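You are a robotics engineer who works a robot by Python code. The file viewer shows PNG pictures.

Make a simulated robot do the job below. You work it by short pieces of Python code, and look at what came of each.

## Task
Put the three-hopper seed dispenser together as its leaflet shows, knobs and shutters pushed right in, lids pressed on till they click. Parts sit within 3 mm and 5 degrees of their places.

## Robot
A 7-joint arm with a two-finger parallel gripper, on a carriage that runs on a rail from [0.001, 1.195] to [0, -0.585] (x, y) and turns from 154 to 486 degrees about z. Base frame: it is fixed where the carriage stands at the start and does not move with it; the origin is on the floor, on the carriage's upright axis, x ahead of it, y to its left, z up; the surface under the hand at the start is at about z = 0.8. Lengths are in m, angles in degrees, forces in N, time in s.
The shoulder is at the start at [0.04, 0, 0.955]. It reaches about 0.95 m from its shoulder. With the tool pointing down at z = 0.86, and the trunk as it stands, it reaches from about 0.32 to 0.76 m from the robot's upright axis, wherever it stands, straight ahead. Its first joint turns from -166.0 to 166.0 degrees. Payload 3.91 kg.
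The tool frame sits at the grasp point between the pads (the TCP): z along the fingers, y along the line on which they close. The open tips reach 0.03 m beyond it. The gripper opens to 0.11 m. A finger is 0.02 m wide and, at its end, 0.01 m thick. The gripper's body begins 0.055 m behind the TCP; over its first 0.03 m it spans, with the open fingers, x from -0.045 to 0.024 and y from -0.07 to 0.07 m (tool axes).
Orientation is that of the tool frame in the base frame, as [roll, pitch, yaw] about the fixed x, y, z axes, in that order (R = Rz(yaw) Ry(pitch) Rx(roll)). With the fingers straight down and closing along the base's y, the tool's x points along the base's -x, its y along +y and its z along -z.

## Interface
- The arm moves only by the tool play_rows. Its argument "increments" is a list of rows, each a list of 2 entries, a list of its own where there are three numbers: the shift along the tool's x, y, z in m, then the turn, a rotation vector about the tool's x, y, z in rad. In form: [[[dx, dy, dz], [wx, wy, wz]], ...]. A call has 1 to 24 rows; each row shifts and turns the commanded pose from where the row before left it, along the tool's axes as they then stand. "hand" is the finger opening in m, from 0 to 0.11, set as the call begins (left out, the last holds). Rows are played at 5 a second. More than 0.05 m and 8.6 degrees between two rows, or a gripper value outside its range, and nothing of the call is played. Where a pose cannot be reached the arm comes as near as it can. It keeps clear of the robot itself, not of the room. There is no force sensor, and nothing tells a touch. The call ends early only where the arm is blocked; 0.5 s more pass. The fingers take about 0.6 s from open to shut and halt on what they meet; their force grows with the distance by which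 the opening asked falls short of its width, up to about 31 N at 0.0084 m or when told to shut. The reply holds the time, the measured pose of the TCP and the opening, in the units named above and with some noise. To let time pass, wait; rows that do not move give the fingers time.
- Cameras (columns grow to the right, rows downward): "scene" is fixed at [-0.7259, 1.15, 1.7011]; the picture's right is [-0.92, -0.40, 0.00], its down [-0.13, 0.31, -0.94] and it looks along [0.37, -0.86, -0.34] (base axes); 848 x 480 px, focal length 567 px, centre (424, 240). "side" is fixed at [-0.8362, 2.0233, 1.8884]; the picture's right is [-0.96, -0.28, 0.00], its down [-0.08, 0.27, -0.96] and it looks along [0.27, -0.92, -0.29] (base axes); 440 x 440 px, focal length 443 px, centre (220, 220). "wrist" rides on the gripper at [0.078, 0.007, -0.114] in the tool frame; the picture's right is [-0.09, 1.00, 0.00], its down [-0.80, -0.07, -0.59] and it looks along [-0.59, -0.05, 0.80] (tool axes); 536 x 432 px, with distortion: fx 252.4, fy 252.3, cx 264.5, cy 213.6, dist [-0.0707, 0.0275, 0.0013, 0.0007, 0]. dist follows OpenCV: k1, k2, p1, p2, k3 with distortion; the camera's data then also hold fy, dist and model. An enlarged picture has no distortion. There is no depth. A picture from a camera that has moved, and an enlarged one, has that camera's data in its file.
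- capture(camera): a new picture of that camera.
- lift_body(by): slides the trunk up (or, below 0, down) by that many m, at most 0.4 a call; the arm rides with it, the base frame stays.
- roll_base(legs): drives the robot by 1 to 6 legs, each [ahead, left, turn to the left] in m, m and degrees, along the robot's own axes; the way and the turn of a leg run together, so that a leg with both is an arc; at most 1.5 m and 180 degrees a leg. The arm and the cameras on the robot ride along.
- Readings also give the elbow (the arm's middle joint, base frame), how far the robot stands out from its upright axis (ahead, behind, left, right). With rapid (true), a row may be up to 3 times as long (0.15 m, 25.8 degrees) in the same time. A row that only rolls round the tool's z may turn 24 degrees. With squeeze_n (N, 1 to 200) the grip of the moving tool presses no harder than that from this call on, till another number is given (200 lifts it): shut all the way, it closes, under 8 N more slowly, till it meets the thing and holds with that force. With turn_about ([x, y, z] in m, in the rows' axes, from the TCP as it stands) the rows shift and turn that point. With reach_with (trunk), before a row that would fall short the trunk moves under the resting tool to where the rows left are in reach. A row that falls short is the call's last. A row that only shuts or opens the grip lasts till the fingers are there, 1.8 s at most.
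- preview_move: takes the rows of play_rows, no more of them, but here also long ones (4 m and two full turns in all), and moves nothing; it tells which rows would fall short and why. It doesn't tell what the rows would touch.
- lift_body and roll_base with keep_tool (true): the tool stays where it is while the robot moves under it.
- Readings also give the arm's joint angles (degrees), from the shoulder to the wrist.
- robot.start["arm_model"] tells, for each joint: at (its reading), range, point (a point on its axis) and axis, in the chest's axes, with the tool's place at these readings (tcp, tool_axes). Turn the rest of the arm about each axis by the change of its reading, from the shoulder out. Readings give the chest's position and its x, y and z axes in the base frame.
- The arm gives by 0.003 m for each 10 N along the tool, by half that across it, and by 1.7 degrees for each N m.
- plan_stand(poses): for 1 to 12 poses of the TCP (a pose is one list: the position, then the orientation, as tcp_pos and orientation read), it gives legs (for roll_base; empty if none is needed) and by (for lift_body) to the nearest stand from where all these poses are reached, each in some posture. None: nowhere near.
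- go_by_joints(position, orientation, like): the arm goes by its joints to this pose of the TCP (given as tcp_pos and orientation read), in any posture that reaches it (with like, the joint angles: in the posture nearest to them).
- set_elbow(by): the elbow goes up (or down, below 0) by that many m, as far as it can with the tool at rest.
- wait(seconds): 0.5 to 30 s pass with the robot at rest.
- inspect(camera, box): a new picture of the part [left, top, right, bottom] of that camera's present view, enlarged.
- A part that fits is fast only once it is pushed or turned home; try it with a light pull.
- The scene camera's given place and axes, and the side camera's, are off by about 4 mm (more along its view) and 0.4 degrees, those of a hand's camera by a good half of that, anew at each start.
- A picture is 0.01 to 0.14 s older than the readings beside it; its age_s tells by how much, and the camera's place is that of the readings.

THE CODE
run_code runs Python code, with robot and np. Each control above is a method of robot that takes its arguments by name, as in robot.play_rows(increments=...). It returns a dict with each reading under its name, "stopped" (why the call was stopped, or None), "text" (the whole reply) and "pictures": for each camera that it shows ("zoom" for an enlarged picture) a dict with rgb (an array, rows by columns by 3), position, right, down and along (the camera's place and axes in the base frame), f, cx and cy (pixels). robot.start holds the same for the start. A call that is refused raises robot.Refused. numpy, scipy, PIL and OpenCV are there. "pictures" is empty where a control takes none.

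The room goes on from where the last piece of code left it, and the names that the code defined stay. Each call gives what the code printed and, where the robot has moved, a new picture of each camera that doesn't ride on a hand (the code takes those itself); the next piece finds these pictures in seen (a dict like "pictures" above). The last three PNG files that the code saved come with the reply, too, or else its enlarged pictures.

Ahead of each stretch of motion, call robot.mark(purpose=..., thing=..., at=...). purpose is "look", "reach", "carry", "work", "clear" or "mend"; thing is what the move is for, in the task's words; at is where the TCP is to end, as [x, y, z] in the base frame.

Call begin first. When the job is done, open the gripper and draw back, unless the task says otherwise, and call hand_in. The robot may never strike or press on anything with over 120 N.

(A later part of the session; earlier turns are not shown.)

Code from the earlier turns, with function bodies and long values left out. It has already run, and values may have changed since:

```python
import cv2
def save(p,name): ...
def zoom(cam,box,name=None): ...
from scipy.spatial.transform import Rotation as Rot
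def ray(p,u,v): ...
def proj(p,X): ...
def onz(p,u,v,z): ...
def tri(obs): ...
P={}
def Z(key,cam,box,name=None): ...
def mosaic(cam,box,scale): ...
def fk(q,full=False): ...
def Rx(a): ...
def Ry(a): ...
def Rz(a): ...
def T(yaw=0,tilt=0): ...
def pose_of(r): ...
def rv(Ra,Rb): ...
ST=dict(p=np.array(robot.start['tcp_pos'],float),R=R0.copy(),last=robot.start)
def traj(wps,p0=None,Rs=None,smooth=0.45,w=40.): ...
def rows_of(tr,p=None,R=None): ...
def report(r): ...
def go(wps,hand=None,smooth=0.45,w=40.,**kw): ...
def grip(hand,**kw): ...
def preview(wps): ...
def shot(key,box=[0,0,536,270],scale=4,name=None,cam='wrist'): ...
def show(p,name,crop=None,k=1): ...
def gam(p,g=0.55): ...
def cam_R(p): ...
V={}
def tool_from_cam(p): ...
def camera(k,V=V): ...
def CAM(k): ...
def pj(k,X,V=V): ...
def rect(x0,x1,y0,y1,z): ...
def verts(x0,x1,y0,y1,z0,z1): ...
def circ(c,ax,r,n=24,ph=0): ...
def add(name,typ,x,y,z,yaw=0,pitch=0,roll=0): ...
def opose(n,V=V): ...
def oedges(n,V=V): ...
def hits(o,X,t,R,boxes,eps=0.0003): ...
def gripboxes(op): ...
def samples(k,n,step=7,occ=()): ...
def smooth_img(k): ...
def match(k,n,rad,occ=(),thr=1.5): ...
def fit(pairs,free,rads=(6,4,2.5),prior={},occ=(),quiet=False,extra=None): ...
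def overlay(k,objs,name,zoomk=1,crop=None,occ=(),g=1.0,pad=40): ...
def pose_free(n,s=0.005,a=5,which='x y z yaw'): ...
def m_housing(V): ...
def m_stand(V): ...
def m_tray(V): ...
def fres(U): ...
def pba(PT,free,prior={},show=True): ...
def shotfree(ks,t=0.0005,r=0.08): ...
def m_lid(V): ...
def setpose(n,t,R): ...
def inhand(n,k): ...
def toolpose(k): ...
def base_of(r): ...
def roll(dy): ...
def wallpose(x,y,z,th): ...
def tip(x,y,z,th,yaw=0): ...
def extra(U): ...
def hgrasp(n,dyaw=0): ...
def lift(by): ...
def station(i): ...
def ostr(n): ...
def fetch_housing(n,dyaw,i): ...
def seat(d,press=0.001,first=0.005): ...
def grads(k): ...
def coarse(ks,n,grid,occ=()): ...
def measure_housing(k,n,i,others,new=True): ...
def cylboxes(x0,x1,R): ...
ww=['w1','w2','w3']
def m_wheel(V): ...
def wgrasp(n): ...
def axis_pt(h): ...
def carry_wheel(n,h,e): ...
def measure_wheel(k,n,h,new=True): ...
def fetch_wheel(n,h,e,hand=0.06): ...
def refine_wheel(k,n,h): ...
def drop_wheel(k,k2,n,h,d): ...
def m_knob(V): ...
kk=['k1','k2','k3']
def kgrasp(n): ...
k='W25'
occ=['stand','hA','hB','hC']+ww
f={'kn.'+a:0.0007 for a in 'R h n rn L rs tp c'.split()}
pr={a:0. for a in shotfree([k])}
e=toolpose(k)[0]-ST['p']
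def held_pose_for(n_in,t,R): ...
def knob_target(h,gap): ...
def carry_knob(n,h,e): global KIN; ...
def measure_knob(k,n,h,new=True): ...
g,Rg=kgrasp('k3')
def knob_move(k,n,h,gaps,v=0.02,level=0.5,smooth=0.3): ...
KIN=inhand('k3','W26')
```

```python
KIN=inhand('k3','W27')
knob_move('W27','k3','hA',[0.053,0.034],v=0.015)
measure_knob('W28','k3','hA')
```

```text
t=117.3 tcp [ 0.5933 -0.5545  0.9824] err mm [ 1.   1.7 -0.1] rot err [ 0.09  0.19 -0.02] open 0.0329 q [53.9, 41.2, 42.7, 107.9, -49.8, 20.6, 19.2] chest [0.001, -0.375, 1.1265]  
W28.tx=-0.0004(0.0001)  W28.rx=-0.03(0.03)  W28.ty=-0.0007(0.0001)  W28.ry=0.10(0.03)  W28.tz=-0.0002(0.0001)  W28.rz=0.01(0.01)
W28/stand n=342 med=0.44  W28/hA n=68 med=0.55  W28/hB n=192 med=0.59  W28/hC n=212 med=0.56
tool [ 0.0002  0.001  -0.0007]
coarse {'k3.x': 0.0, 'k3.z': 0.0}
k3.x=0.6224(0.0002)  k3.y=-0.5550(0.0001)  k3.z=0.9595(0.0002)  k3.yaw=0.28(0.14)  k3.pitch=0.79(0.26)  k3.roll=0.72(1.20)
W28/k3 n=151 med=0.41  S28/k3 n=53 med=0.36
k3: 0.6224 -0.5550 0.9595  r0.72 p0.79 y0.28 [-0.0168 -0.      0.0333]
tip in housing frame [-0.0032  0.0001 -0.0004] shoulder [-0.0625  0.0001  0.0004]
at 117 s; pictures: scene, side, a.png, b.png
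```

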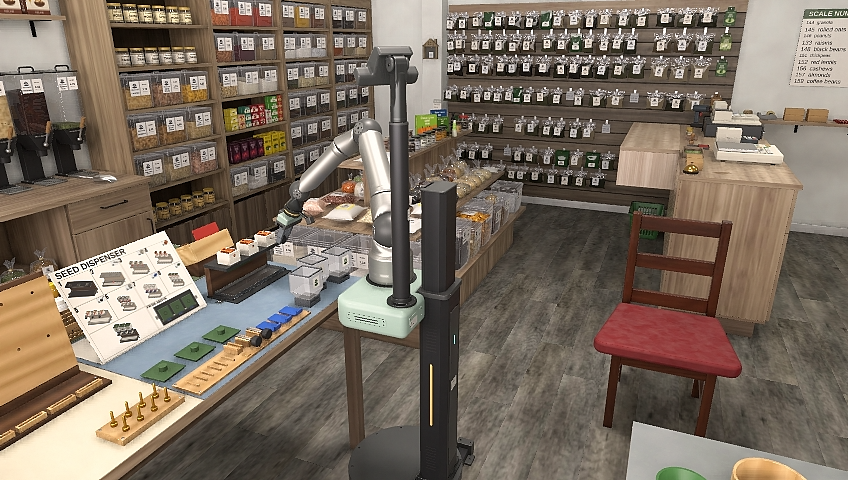

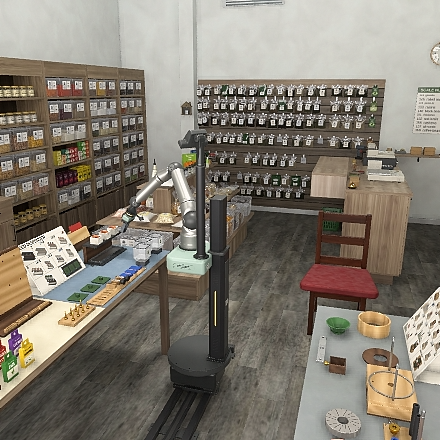

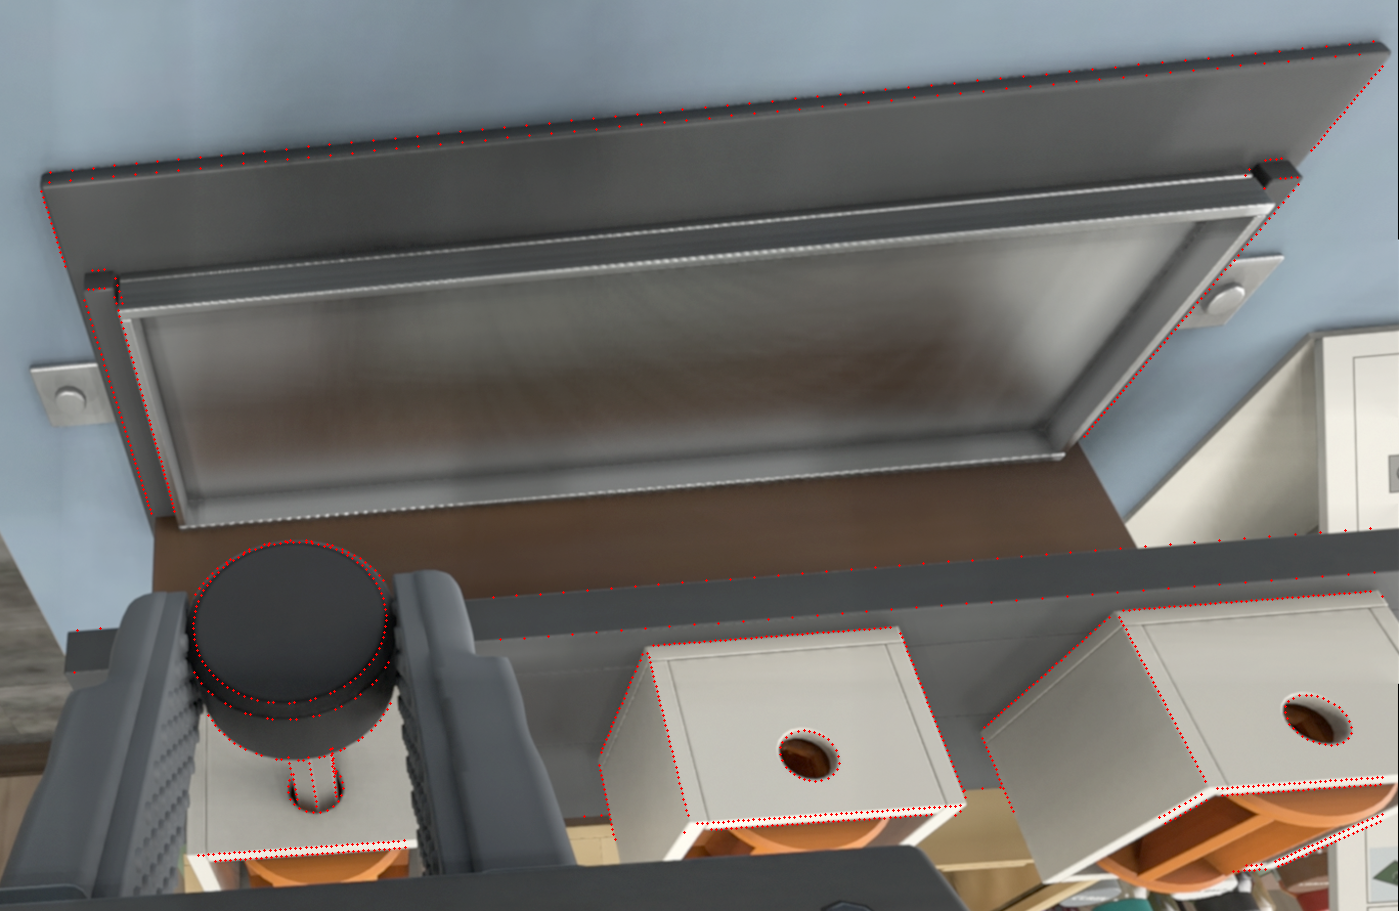

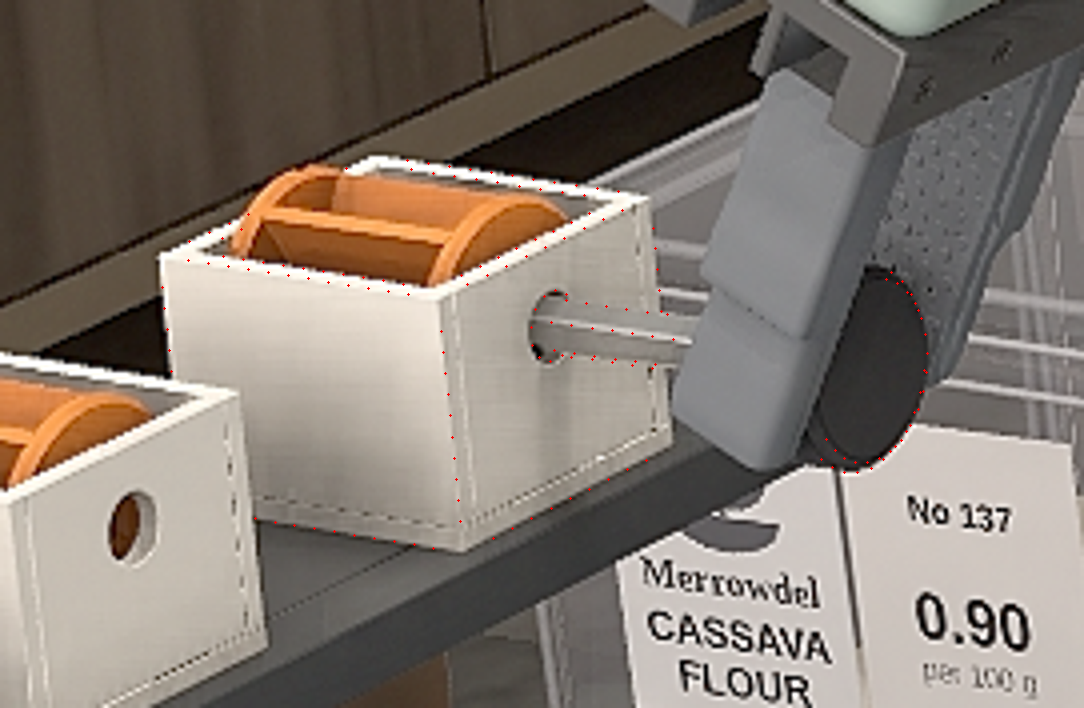

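```python
KIN=inhand('k3','W28')
knob_move('W28','k3','hA',[0.025,0.001],v=0.02,level=0.5)
measure_knob('W29','k3','hA')
```

```text
t=119.6 tcp [ 0.6257 -0.5541  0.98  ] err mm [ 0.1  2.1 -1.7] rot err [ 0.27  0.08 -0.13] open 0.0329 q [51.0, 44.8, 42.4, 101.6, -49.2, 23.1, 18.1] chest [0.0009, -0.3749, 1.1265]  
W29.tx=-0.0002(0.0002)  W29.rx=0.43(0.06)  W29.ty=0.0008(0.0002)  W29.ry=0.18(0.04)  W29.tz=0.0021(0.0001)  W29.rz=0.08(0.02)
W29/stand n=176 med=0.67  W29/hA n=45 med=0.47  W29/hB n=116 med=0.66  W29/hC n=123 med=0.95
tool [ 0.0035  0.0004 -0.0013]
coarse {'k3.x': 0.0, 'k3.z': 0.0}
k3.x=0.6594(0.0002)  k3.y=-0.5554(0.0002)  k3.z=0.9578(0.0002)  k3.yaw=0.35(0.44)  k3.pitch=1.08(0.29)  k3.roll=1.07(1.45)
W29/k3 n=133 med=0.39  S29/k3 n=11 med=1.49
k3: 0.6594 -0.5554 0.9578  r1.07 p1.08 y0.35 [-0.017  -0.      0.0338]
tip in housing frame [ 0.0338 -0.0004 -0.0025] shoulder [-0.0254 -0.0004 -0.0014]
at 120 s; pictures: scene, side, a.png, b.png
```

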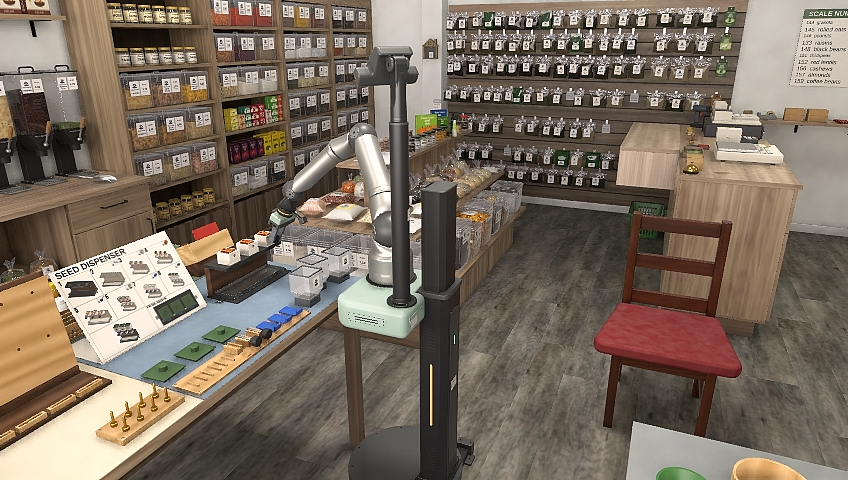

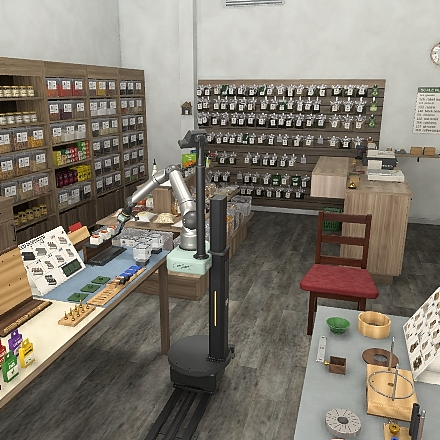

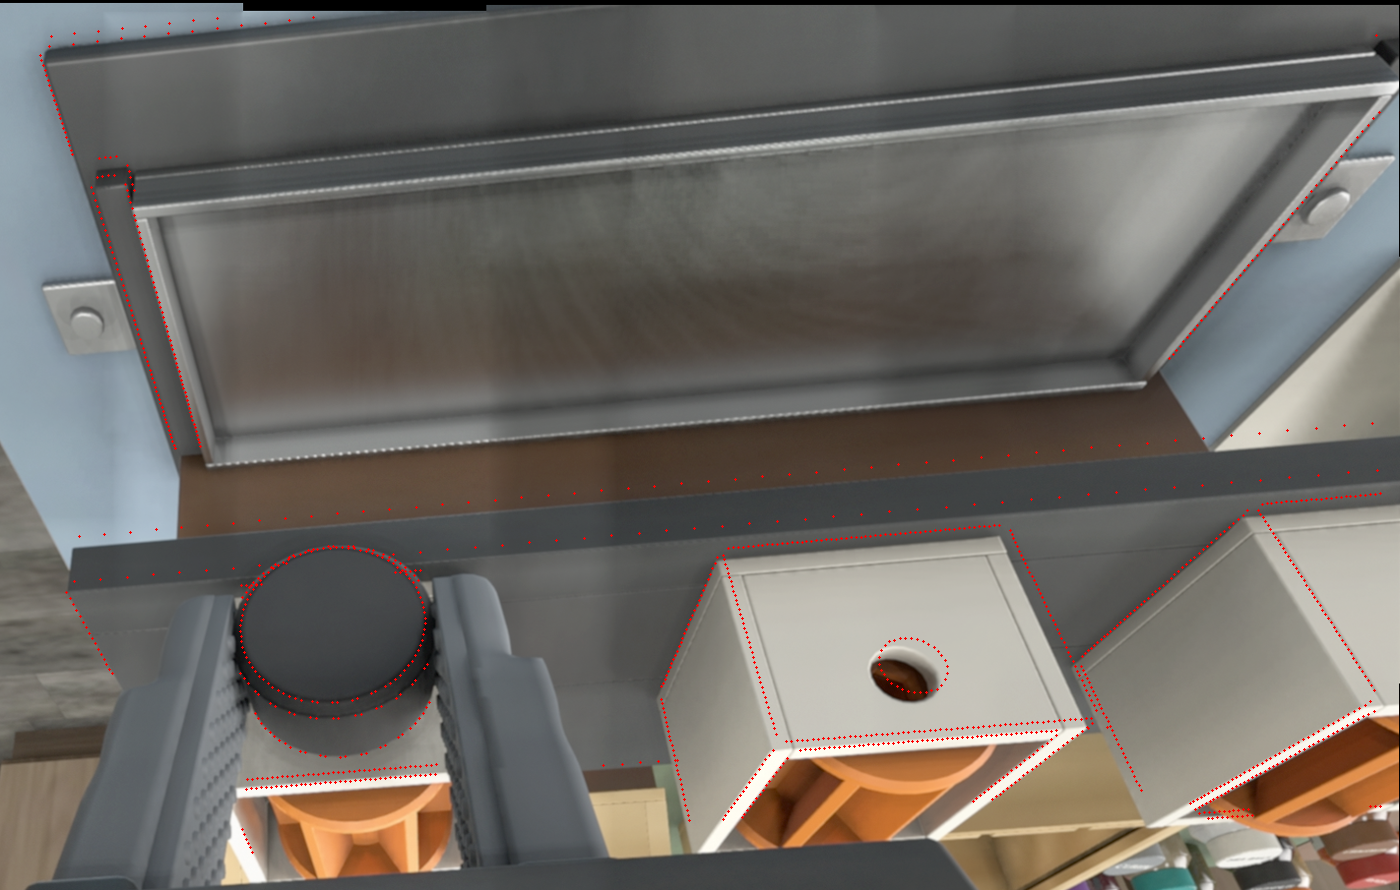

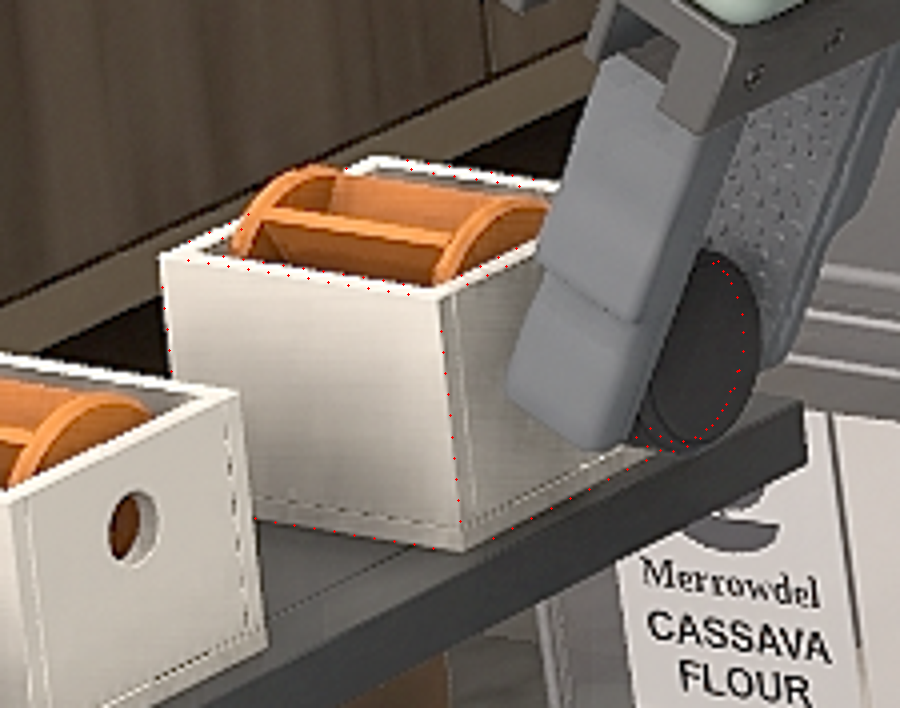

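```python
import itertools
def register(k,objs,occ,rng=0.003,quiet=True):
    for a in shotfree([k]):V[a]=0.
    gx,gy=grads(k);Xs=[];Ds=[]
    for n in objs:
        idx,ts=samples(k,n,step=10,occ=occ)
        if not len(idx):continue
        E=oedges(n);Xs.append(E[idx,0]*(1-ts[:,None])+E[idx,1]*ts[:,None]);Ds.append(E[idx,1]-E[idx,0])
    Xs=np.concatenate(Xs);Ds=np.concatenate(Ds);best=(-1,None)
    tg=pj(k,Xs+1e-3*Ds)-pj(k,Xs);tg/=np.linalg.norm(tg,axis=1)[:,None]
    G=[cv2.GaussianBlur(np.abs(a).mean(2),(0,0),1.0) for a in (gx,gy)]
    o,R=camera(k);Y0=(Xs-o)@R;p=P[k]
    for off in itertools.product(np.arange(-rng,rng+1e-9,0.0005),np.arange(-rng,rng+1e-9,0.0005),np.arange(-rng,rng+1e-9,0.001)):
        Y=Y0-off;j=np.clip((p['cx']+p['f']*Y[:,0]/Y[:,2]).astype(int),0,gx.shape[1]-1);i=np.clip((p['cy']+p['f']*Y[:,1]/Y[:,2]).astype(int),0,gx.shape[0]-1)
        sc=np.sqrt(G[0][i,j]*np.abs(tg[:,1])+G[1][i,j]*np.abs(tg[:,0])).sum()
        if sc>best[0]:best=(sc,off)
    for a,v in zip('xyz',best[1]):V[k+'.t'+a]=float(v)
    f=shotfree([k],0.001,0.1)
    fit([(k,o) for o in objs],f,prior={a:0. for a in f},rads=(5,3,2.5),occ=occ,quiet=False)
    e=toolpose(k)[0]-ST['p'];print('tool',e,np.degrees(Rot.from_matrix(toolpose(k)[1]@ST['R'].T).as_rotvec()).round(2));return e
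def measure_knob(k,n,h,new=True):
    s='S'+k[1:]
    if new:
        shot(k,[0,20,536,260],4);shot(s,[215,205,305,280],6,cam='scene');P[s]['tcp'],P[s]['Rt']=ST['p'].copy(),ST['R'].copy()
    occ=['stand','tray',n,'hA','hB','hC']+ww+[q for q in kk if V[q+'.z']>0.9]
    for a in shotfree([k]):V[a]=0.
    tt,Rt=toolpose(k);setpose(n,tt+Rt@KIN[0],Rt@KIN[1])
    register(k,['stand','hA','hB','hC'],occ)
    tt,Rt=toolpose(k);setpose(n,tt+Rt@KIN[0],Rt@KIN[1])
    coarse([k],n,{n+'.x':(0.0015,0.0005),n+'.z':(0.0015,0.0005)},occ)
    fit([(k,n),(s,n)],{**pose_free(n,0.001,0.7,'x y z yaw pitch'),n+'.roll':2},rads=(4,2.5),occ=occ);print(ostr(n),inhand(n,k)[0])
    overlay(k,['stand',n,'hA','hB','hC'],'a.png',zoomk=None,occ=occ,g=0.7);overlay(s,[n,h],'b.png',zoomk=None,occ=occ,g=0.7)
    t,R=opose(n);th,Rh=opose(h);tipl=Rh.T@(t+R@[V['kn.L'],0,0]-axis_pt(h));shl=Rh.T@(t-axis_pt(h));print('tip in housing frame',tipl,'shoulder',shl)
measure_knob('W29','k3','hA',new=False)
```

```text
W29.tx=-0.0002(0.0001)  W29.rx=0.06(0.03)  W29.ty=-0.0020(0.0001)  W29.ry=0.14(0.03)  W29.tz=-0.0009(0.0001)  W29.rz=-0.01(0.01)
W29/stand n=282 med=0.58  W29/hA n=74 med=0.89  W29/hB n=304 med=0.40  W29/hC n=194 med=0.71
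tool [-0.      0.0006 -0.0016] [ 0.33  0.14 -0.01]
coarse {'k3.x': 0.0, 'k3.z': 0.0}
k3.x=0.6559(0.0002)  k3.y=-0.5553(0.0002)  k3.z=0.9578(0.0002)  k3.yaw=0.25(0.40)  k3.pitch=0.62(0.27)  k3.roll=1.02(1.45)
W29/k3 n=134 med=0.41  S29/k3 n=35 med=0.32
k3: 0.6559 -0.5553 0.9578  r1.02 p0.62 y0.25 [-0.0169 -0.      0.0336]
tip in housing frame [ 0.0303 -0.0004 -0.002 ] shoulder [-0.0289 -0.0003 -0.0014]
at 120 s; pictures: a.png, b.png
```

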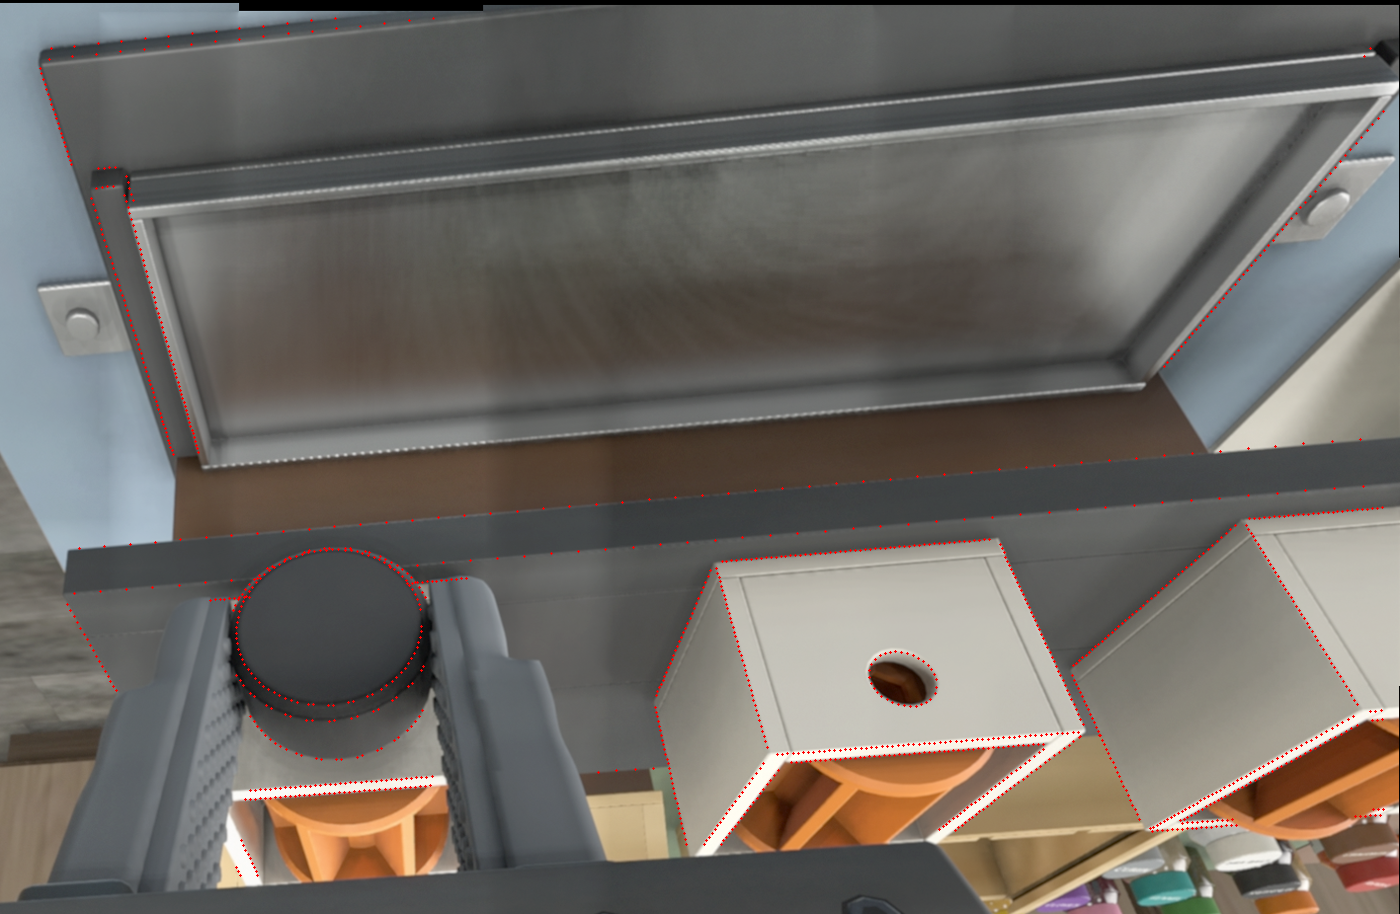

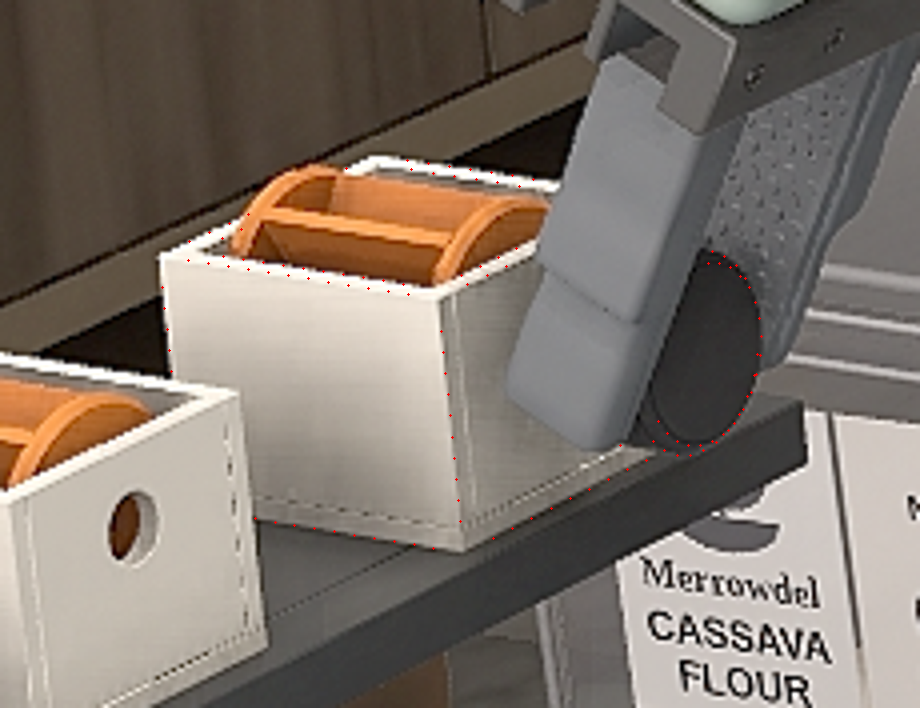

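```python
KIN=inhand('k3','W29')
go([(ST['p']+[0.0026,0.0002,0.0008],None,0.008)],smooth=0.3)
measure_knob('W30','k3','hA')
def housing_check(k,h,occ):
    s='S'+k[1:];fit([(k,h),(s,h)],pose_free(h,0.0007,1.5,'x y z yaw pitch roll'),rads=(5,2.5),occ=occ,quiet=True);print(ostr(h))
sv=dict(V);housing_check('W30','hA',['stand','hA','hB','hC','k3']+ww);print(opose('k3')[0]-axis_pt('hA'))
```

```text
t=120.6 tcp [ 0.6291 -0.5552  0.9809] err mm [ 0.9  0.8 -1.6] rot err [ 0.27  0.38 -0.03] open 0.0329 q [50.9, 45.1, 42.6, 100.9, -49.0, 23.7, 17.7] chest [0.0008, -0.375, 1.1266]  
W30.tx=0.0005(0.0001)  W30.rx=0.24(0.04)  W30.ty=-0.0011(0.0001)  W30.ry=-0.01(0.03)  W30.tz=-0.0009(0.0001)  W30.rz=0.04(0.02)
W30/stand n=278 med=0.83  W30/hA n=20 med=0.49  W30/hB n=309 med=0.38  W30/hC n=190 med=0.71
tool [-0.0002  0.0003 -0.0011] [ 0.3   0.41 -0.01]
coarse {'k3.x': 0.0, 'k3.z': 0.0}
k3.x=0.6585(0.0002)  k3.y=-0.5554(0.0002)  k3.z=0.9586(0.0002)  k3.yaw=0.22(0.39)  k3.pitch=1.11(0.26)  k3.roll=1.01(1.45)
W30/k3 n=129 med=0.41  S30/k3 n=37 med=0.43
k3: 0.6585 -0.5554 0.9586  r1.01 p1.11 y0.22 [-0.017  -0.0001  0.034 ]
tip in housing frame [ 0.0329 -0.0005 -0.0017] shoulder [-0.0264 -0.0005 -0.0005]
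hA: 0.6858 -0.5545 0.9113  r0.08 p0.06 y0.46
[-0.0274 -0.0008 -0.0009]
at 121 s; pictures: scene, side, a.png, b.png
```

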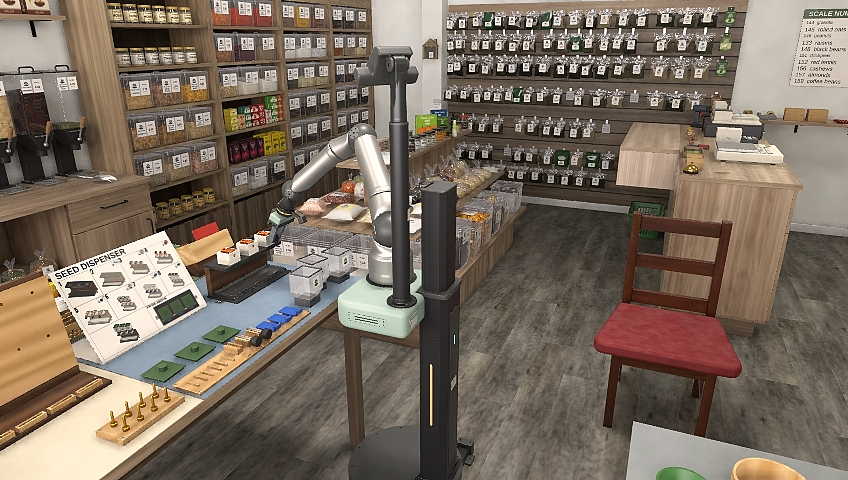

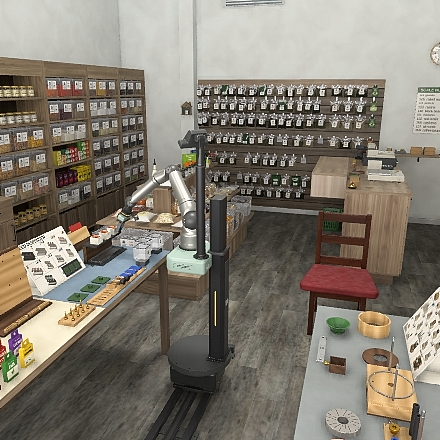

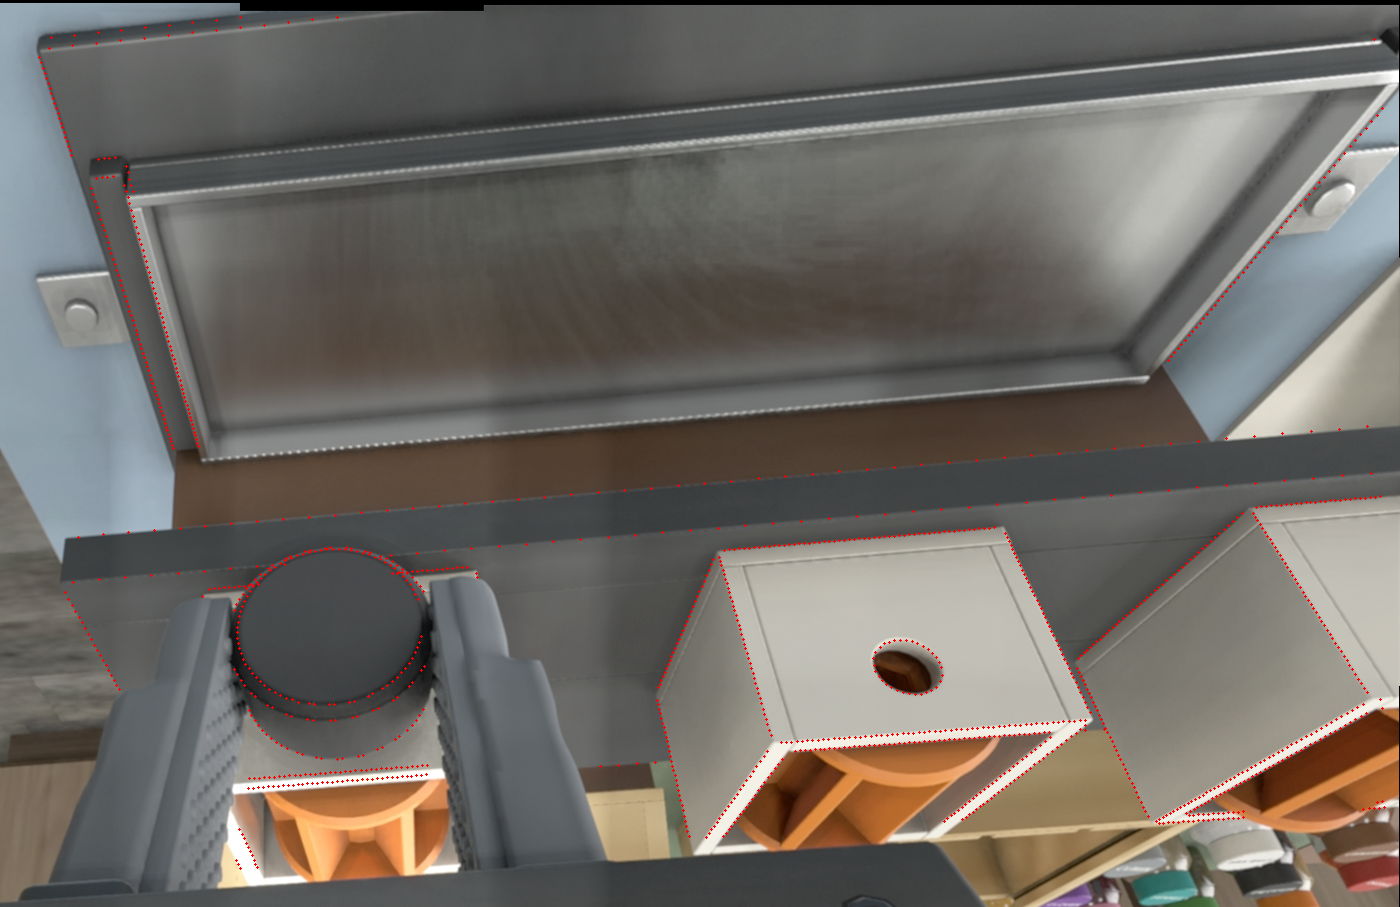

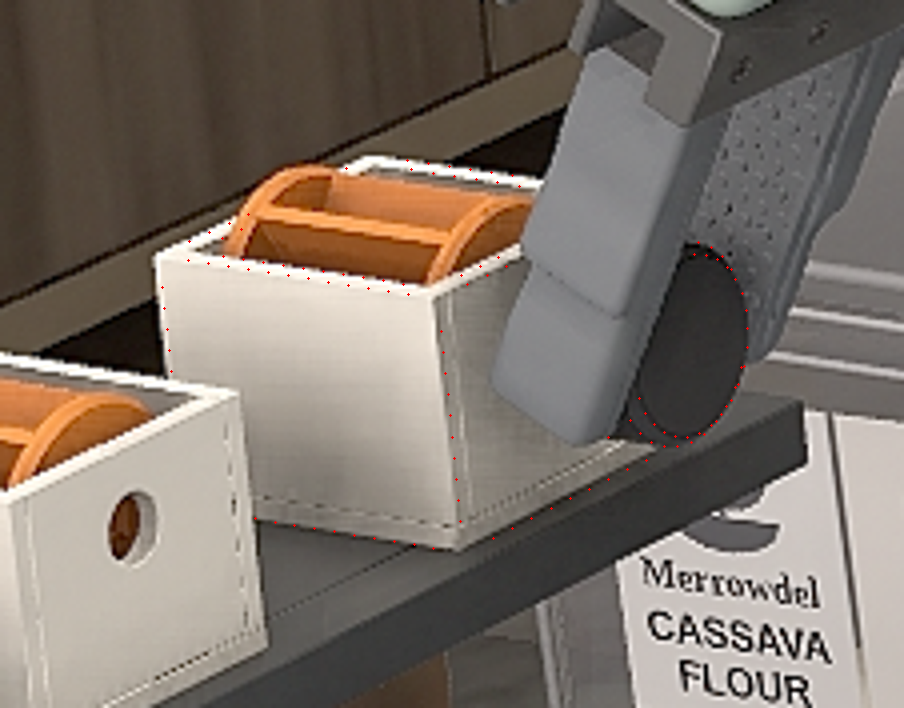

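```python
V['hA.pitch']=V['hA.roll']=0;V['hA.z']=0.9109;V['hA.x']=0.6856
def to_knob(n,k):
    p0=ST['p'].copy();z=ST['R'][:,2].copy();g,Rg=kgrasp(n)
    robot.mark(purpose='clear',thing='knob',at=(p0-0.05*z).tolist())
    grip(0.042)
    robot.mark(purpose='reach',thing='knob',at=g.tolist())
    mid=g+(p0-g)*0.35;mid[2]=1.0
    go([(p0-0.028*z,None,0.07),(p0-0.055*z,None,0.12),(mid,Rg,0.23),(g+[-0.005,-0.01,0.07],Rg,0.22),(g-0.035*Rg[:,2]*[0.4,1,1],Rg,0.1)])
    shot(k,[60,0,480,260],3);left=[q for q in kk if V[q+'.z']<0.9]
    e=register(k,left+['l1','l2','l3'],left)
    overlay(k,left+['l1','l2'],'c.png',zoomk=None,occ=left,g=0.6);return e
e=to_knob('k2','W31')
shot('S31',[205,205,305,280],6,'b.png',cam='scene')
```

```text
t=121.2 tcp [ 0.6299 -0.5553  0.9796] err mm [ 1.7  0.7 -2.9] rot err [-0.    0.18 -0.06] open 0.0415 q [50.4, 45.0, 42.2, 100.9, -49.2, 23.6, 18.1] chest [0.0008, -0.3751, 1.1266]  
t=125.9 tcp [ 0.3291 -0.0587  0.8795] err mm [ 0.2  1.3 -0. ] rot err [-0.   0.4 -0. ] open 0.0415 q [-40.3, 39.1, 20.2, 130.9, -99.3, 35.2, 150.2] chest [0.0009, -0.3749, 1.1267]  
W31.tx=-0.0011(0.0002)  W31.rx=0.07(0.05)  W31.ty=-0.0002(0.0002)  W31.ry=0.02(0.05)  W31.tz=0.0003(0.0002)  W31.rz=-0.01(0.03)
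W31/k1 n=92 med=0.42  W31/k2 n=139 med=0.73  W31/l1 n=40 med=0.47  W31/l2 n=36 med=0.34  W31/l3 n=69 med=0.28
tool [-0.0008 -0.0001  0.0005] [ 0.08  0.5  -0.08]
at 126 s; pictures: scene, side, c.png, b.png
```

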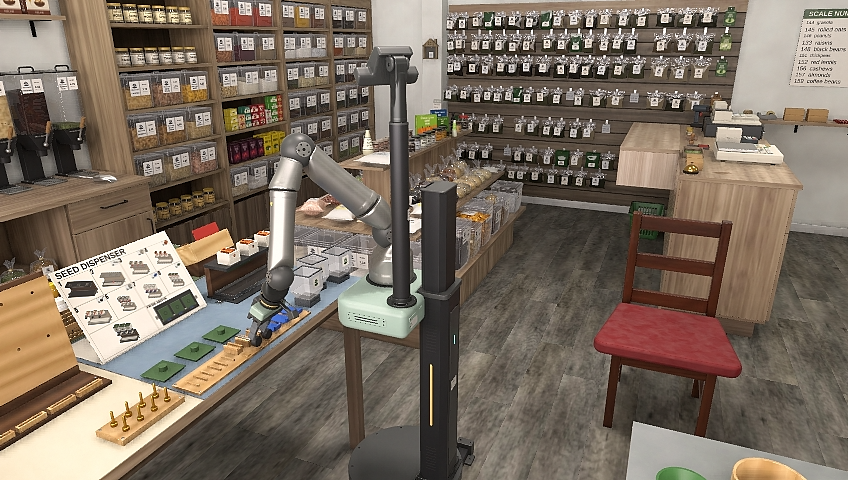

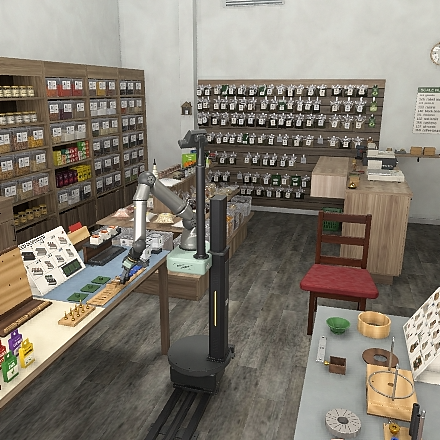

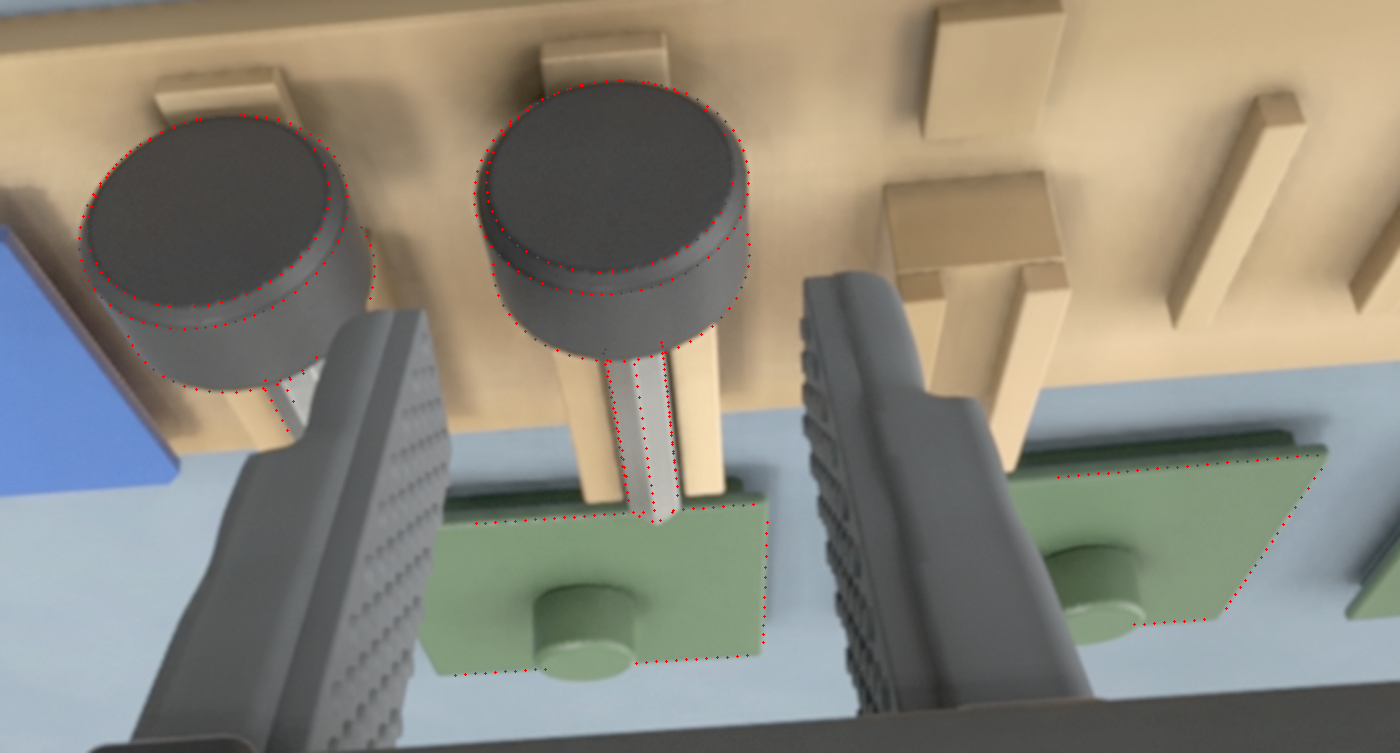

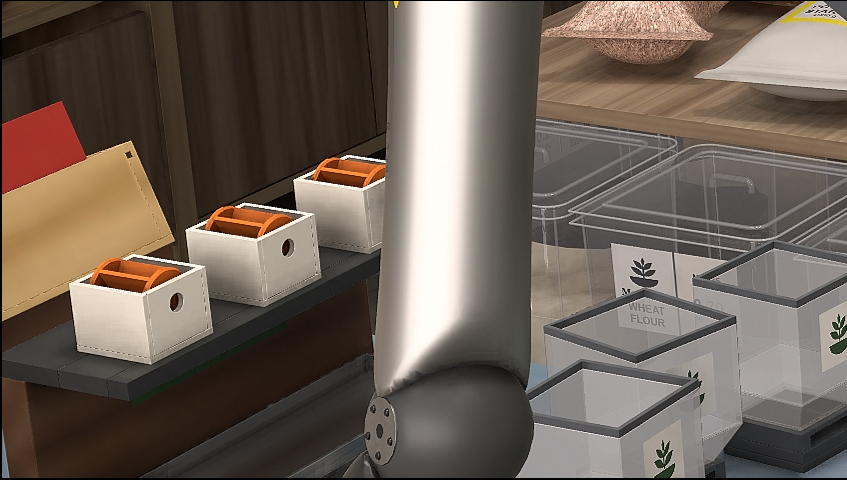

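```python
def carry_knob(n,h,e):
    global KIN
    g,Rg=kgrasp(n);t,R=opose(n);KIN=(Rg.T@(t-g),Rg.T@Rot.from_euler('y',V[n+'.pitch']+0.3,degrees=True).as_matrix())
    go([(g-e-0.015*Rg[:,2]*[0.4,1,1],Rg,0.07),(g-e,Rg,0.05)],smooth=0.3)
    r=grip(0.0);assert 0.030<r['opening']<0.036
    tgt,Rt=held_pose_for(KIN,*knob_target(h,0.0635));tgt=tgt+[0,-0.0006,0.0016]
    robot.mark(purpose='carry',thing='knob',at=tgt.tolist())
    p0=ST['p'].copy();mid=p0+(tgt-p0)*0.45;mid[2]=1.0
    go([(p0+[0,0,0.03],None,0.09),(mid,Rt,0.23),(tgt+[-0.03,0,0.003],Rt,0.22),(tgt,Rt,0.06)])
carry_knob('k2','hB',e)
measure_knob('W32','k2','hB')
```

```text
t=127.1 tcp [ 0.3368 -0.059   0.8481] err mm [ 0.5  0.9 -0. ] rot err [ 0.   0.4 -0.1] open 0.0415 q [-40.0, 44.5, 19.2, 129.1, -105.7, 36.3, 155.2] chest [0.0009, -0.3749, 1.1267]  
t=128.0 tcp [ 0.3367 -0.0589  0.8482] err mm [0.4 1.  0.1] rot err [-0.   0.4 -0. ] open 0.0326 q [-40.0, 44.4, 19.2, 129.1, -105.6, 36.3, 155.2] chest [0.0009, -0.3749, 1.1267]  
t=131.9 tcp [ 0.5628 -0.45    0.9816] err mm [-1.1  1.1  0. ] rot err [-0.    0.2   0.11] open 0.0326 q [37.1, 31.4, 32.6, 119.5, -61.3, 12.3, 45.8] chest [0.0009, -0.3749, 1.126]  
W32.tx=0.0005(0.0002)  W32.rx=-0.12(0.04)  W32.ty=-0.0007(0.0002)  W32.ry=-0.00(0.03)  W32.tz=0.0001(0.0001)  W32.rz=-0.03(0.02)
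W32/stand n=310 med=0.48  W32/hA n=22 med=1.54  W32/hB n=26 med=0.11  W32/hC n=91 med=0.21
tool [-0.0005  0.0005 -0.0004] [-0.03  0.05  0.  ]
coarse {'k2.x': 0.0, 'k2.z': -0.0005}
k2.x=0.5935(0.0002)  k2.y=-0.4506(0.0001)  k2.z=0.9602(0.0001)  k2.yaw=-0.11(0.12)  k2.pitch=-0.52(0.19)  k2.roll=1.30(1.11)
W32/k2 n=167 med=0.52  S32/k2 n=70 med=0.50
k2: 0.5935 -0.4506 0.9602  r1.30 p-0.52 y-0.11 [-0.0172 -0.0001  0.0325]
tip in housing frame [-0.0329 -0.0003  0.0013] shoulder [-0.0921 -0.0001  0.0008]
at 132 s; pictures: scene, side, a.png, b.png
```

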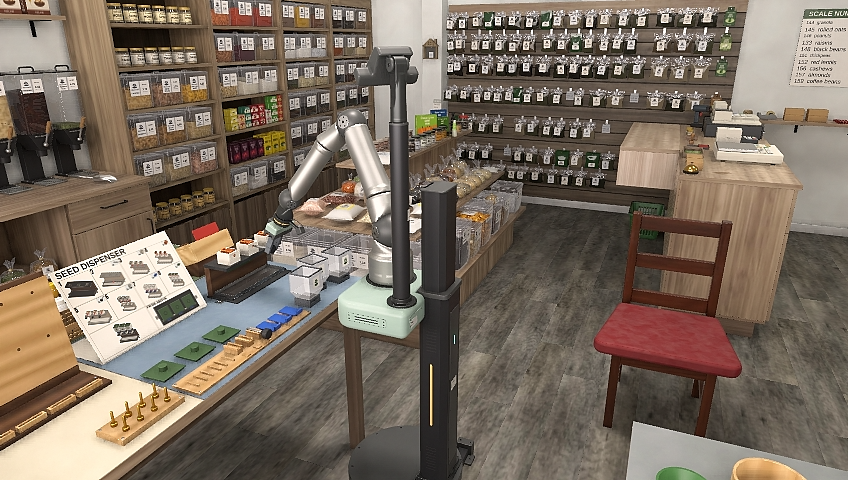

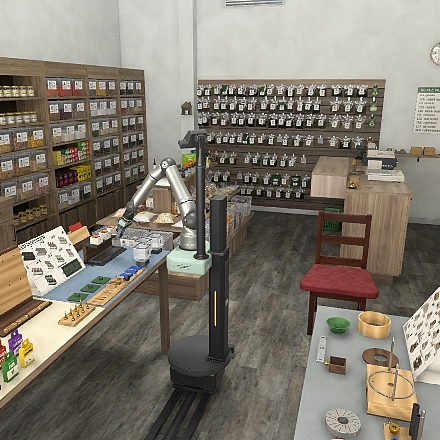

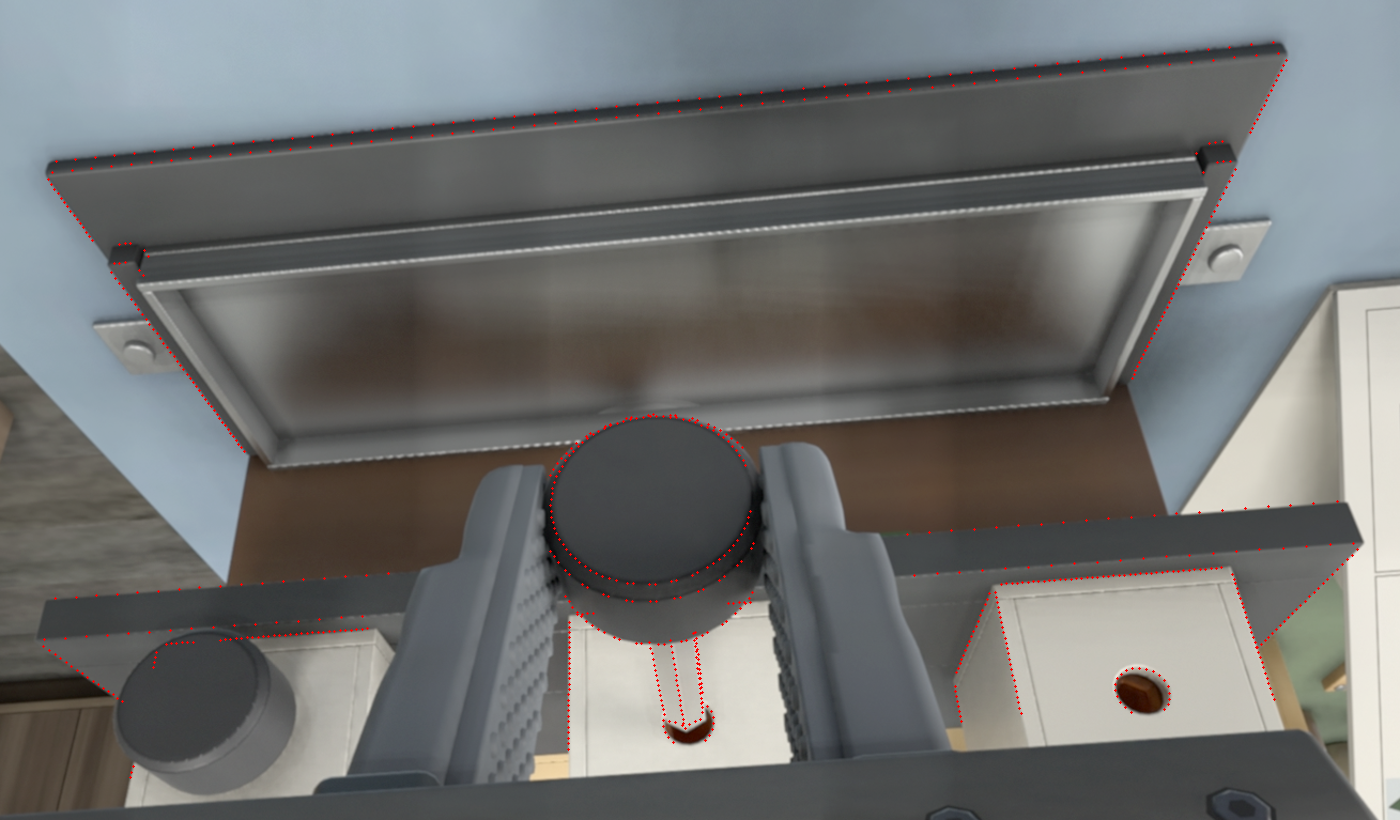

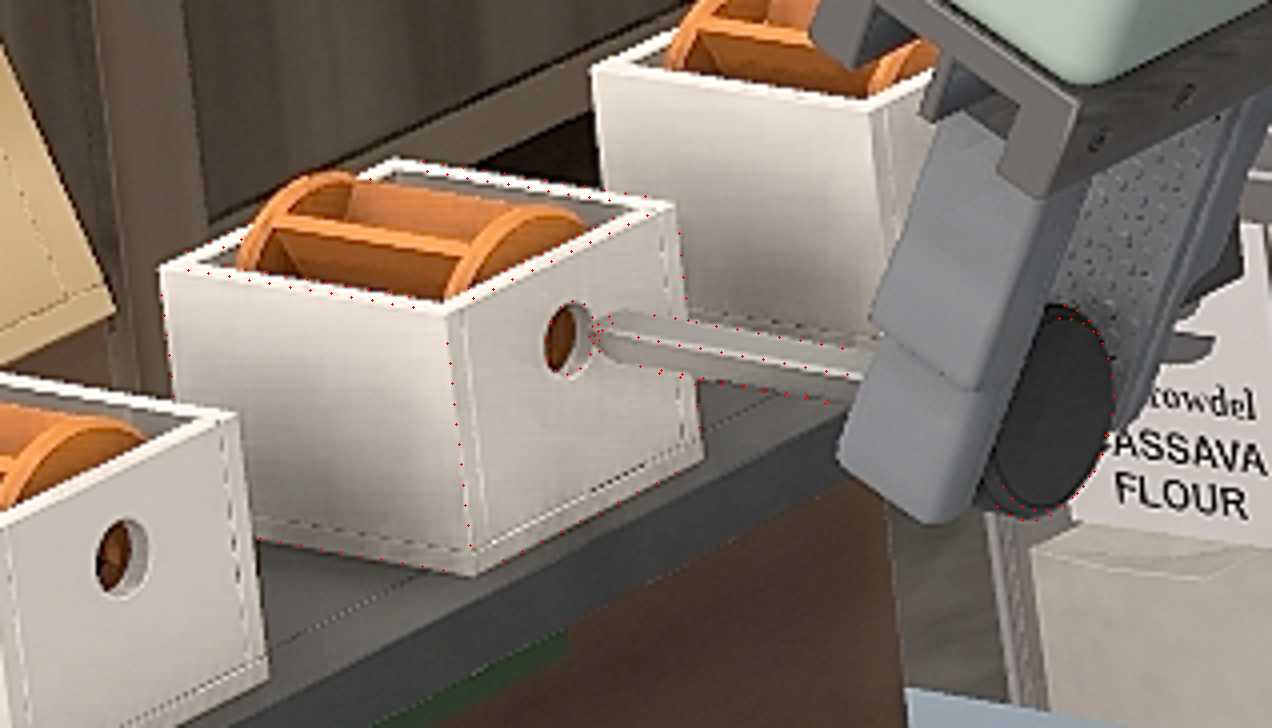

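```python
def knob_target(h,gap):
    t,R=opose(h);return t+R@[-V['hs.a']-gap,0,V['hs.hz']-0.0004],R
def insert_knob(k,k2,n,h):
    global KIN
    KIN=inhand(n,k)
    robot.mark(purpose='work',thing='knob',at=held_pose_for(KIN,*knob_target(h,0))[0].tolist())
    t,R=opose(n);tt,Rt=toolpose(k);W=[]
    for gap,v in ((0.0612,0.01),(0.048,0.015),(0.008,0.028),(-0.0004,0.012)):
        t1,R1=knob_target(h,gap);R1=Rot.from_rotvec(Rot.from_matrix(R1@R.T).as_rotvec()*[0,0.7,0.7]).as_matrix()@R
        p1,Rt1=held_pose_for(KIN,t1,R1);W.append((ST['p']+p1-tt,Rt1@Rt.T@ST['R'],v))
    go(W,smooth=0.3)
    measure_knob(k2,n,h)
    housing_check(k2,h,['stand','hA','hB','hC']+ww+[q for q in kk if V[q+'.z']>0.9]);print('shoulder from housing middle',opose(h)[1].T@(opose(n)[0]-axis_pt(h)))
insert_knob('W32','W33','k2','hB')
```

```text
t=135.9 tcp [ 0.6279 -0.4499  0.9809] err mm [-0.7  1.   0.3] rot err [-0.09  0.03 -0.27] open 0.0326 q [37.9, 40.6, 38.7, 106.7, -59.7, 21.5, 40.9] chest [0.0007, -0.3749, 1.1261]  
W33.tx=-0.0004(0.0001)  W33.rx=0.16(0.03)  W33.ty=-0.0008(0.0001)  W33.ry=-0.02(0.03)  W33.tz=-0.0013(0.0000)  W33.rz=-0.07(0.01)
W33/stand n=305 med=0.77  W33/hA n=230 med=0.64  W33/hB n=72 med=1.30  W33/hC n=301 med=0.29
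tool [-0.0005  0.0012  0.0001] [-0.03  0.15 -0.2 ]
coarse {'k2.x': 0.0, 'k2.z': 0.0}
k2.x=0.6583(0.0002)  k2.y=-0.4499(0.0002)  k2.z=0.9591(0.0002)  k2.yaw=-0.11(0.40)  k2.pitch=0.35(0.26)  k2.roll=1.55(1.45)
W33/k2 n=132 med=0.38  S33/k2 n=36 med=0.34
k2: 0.6583 -0.4499 0.9591  r1.55 p0.35 y-0.11 [-0.0171 -0.0001  0.0329]
tip in housing frame [ 0.0319  0.0003 -0.0007] shoulder [-0.0274  0.0005 -0.0003]
hB: 0.6859 -0.4500 0.9112  r0.12 p0.03 y0.23
shoulder from housing middle [-0.0277  0.0003 -0.0004]
at 136 s; pictures: scene, side, a.png, b.png
```

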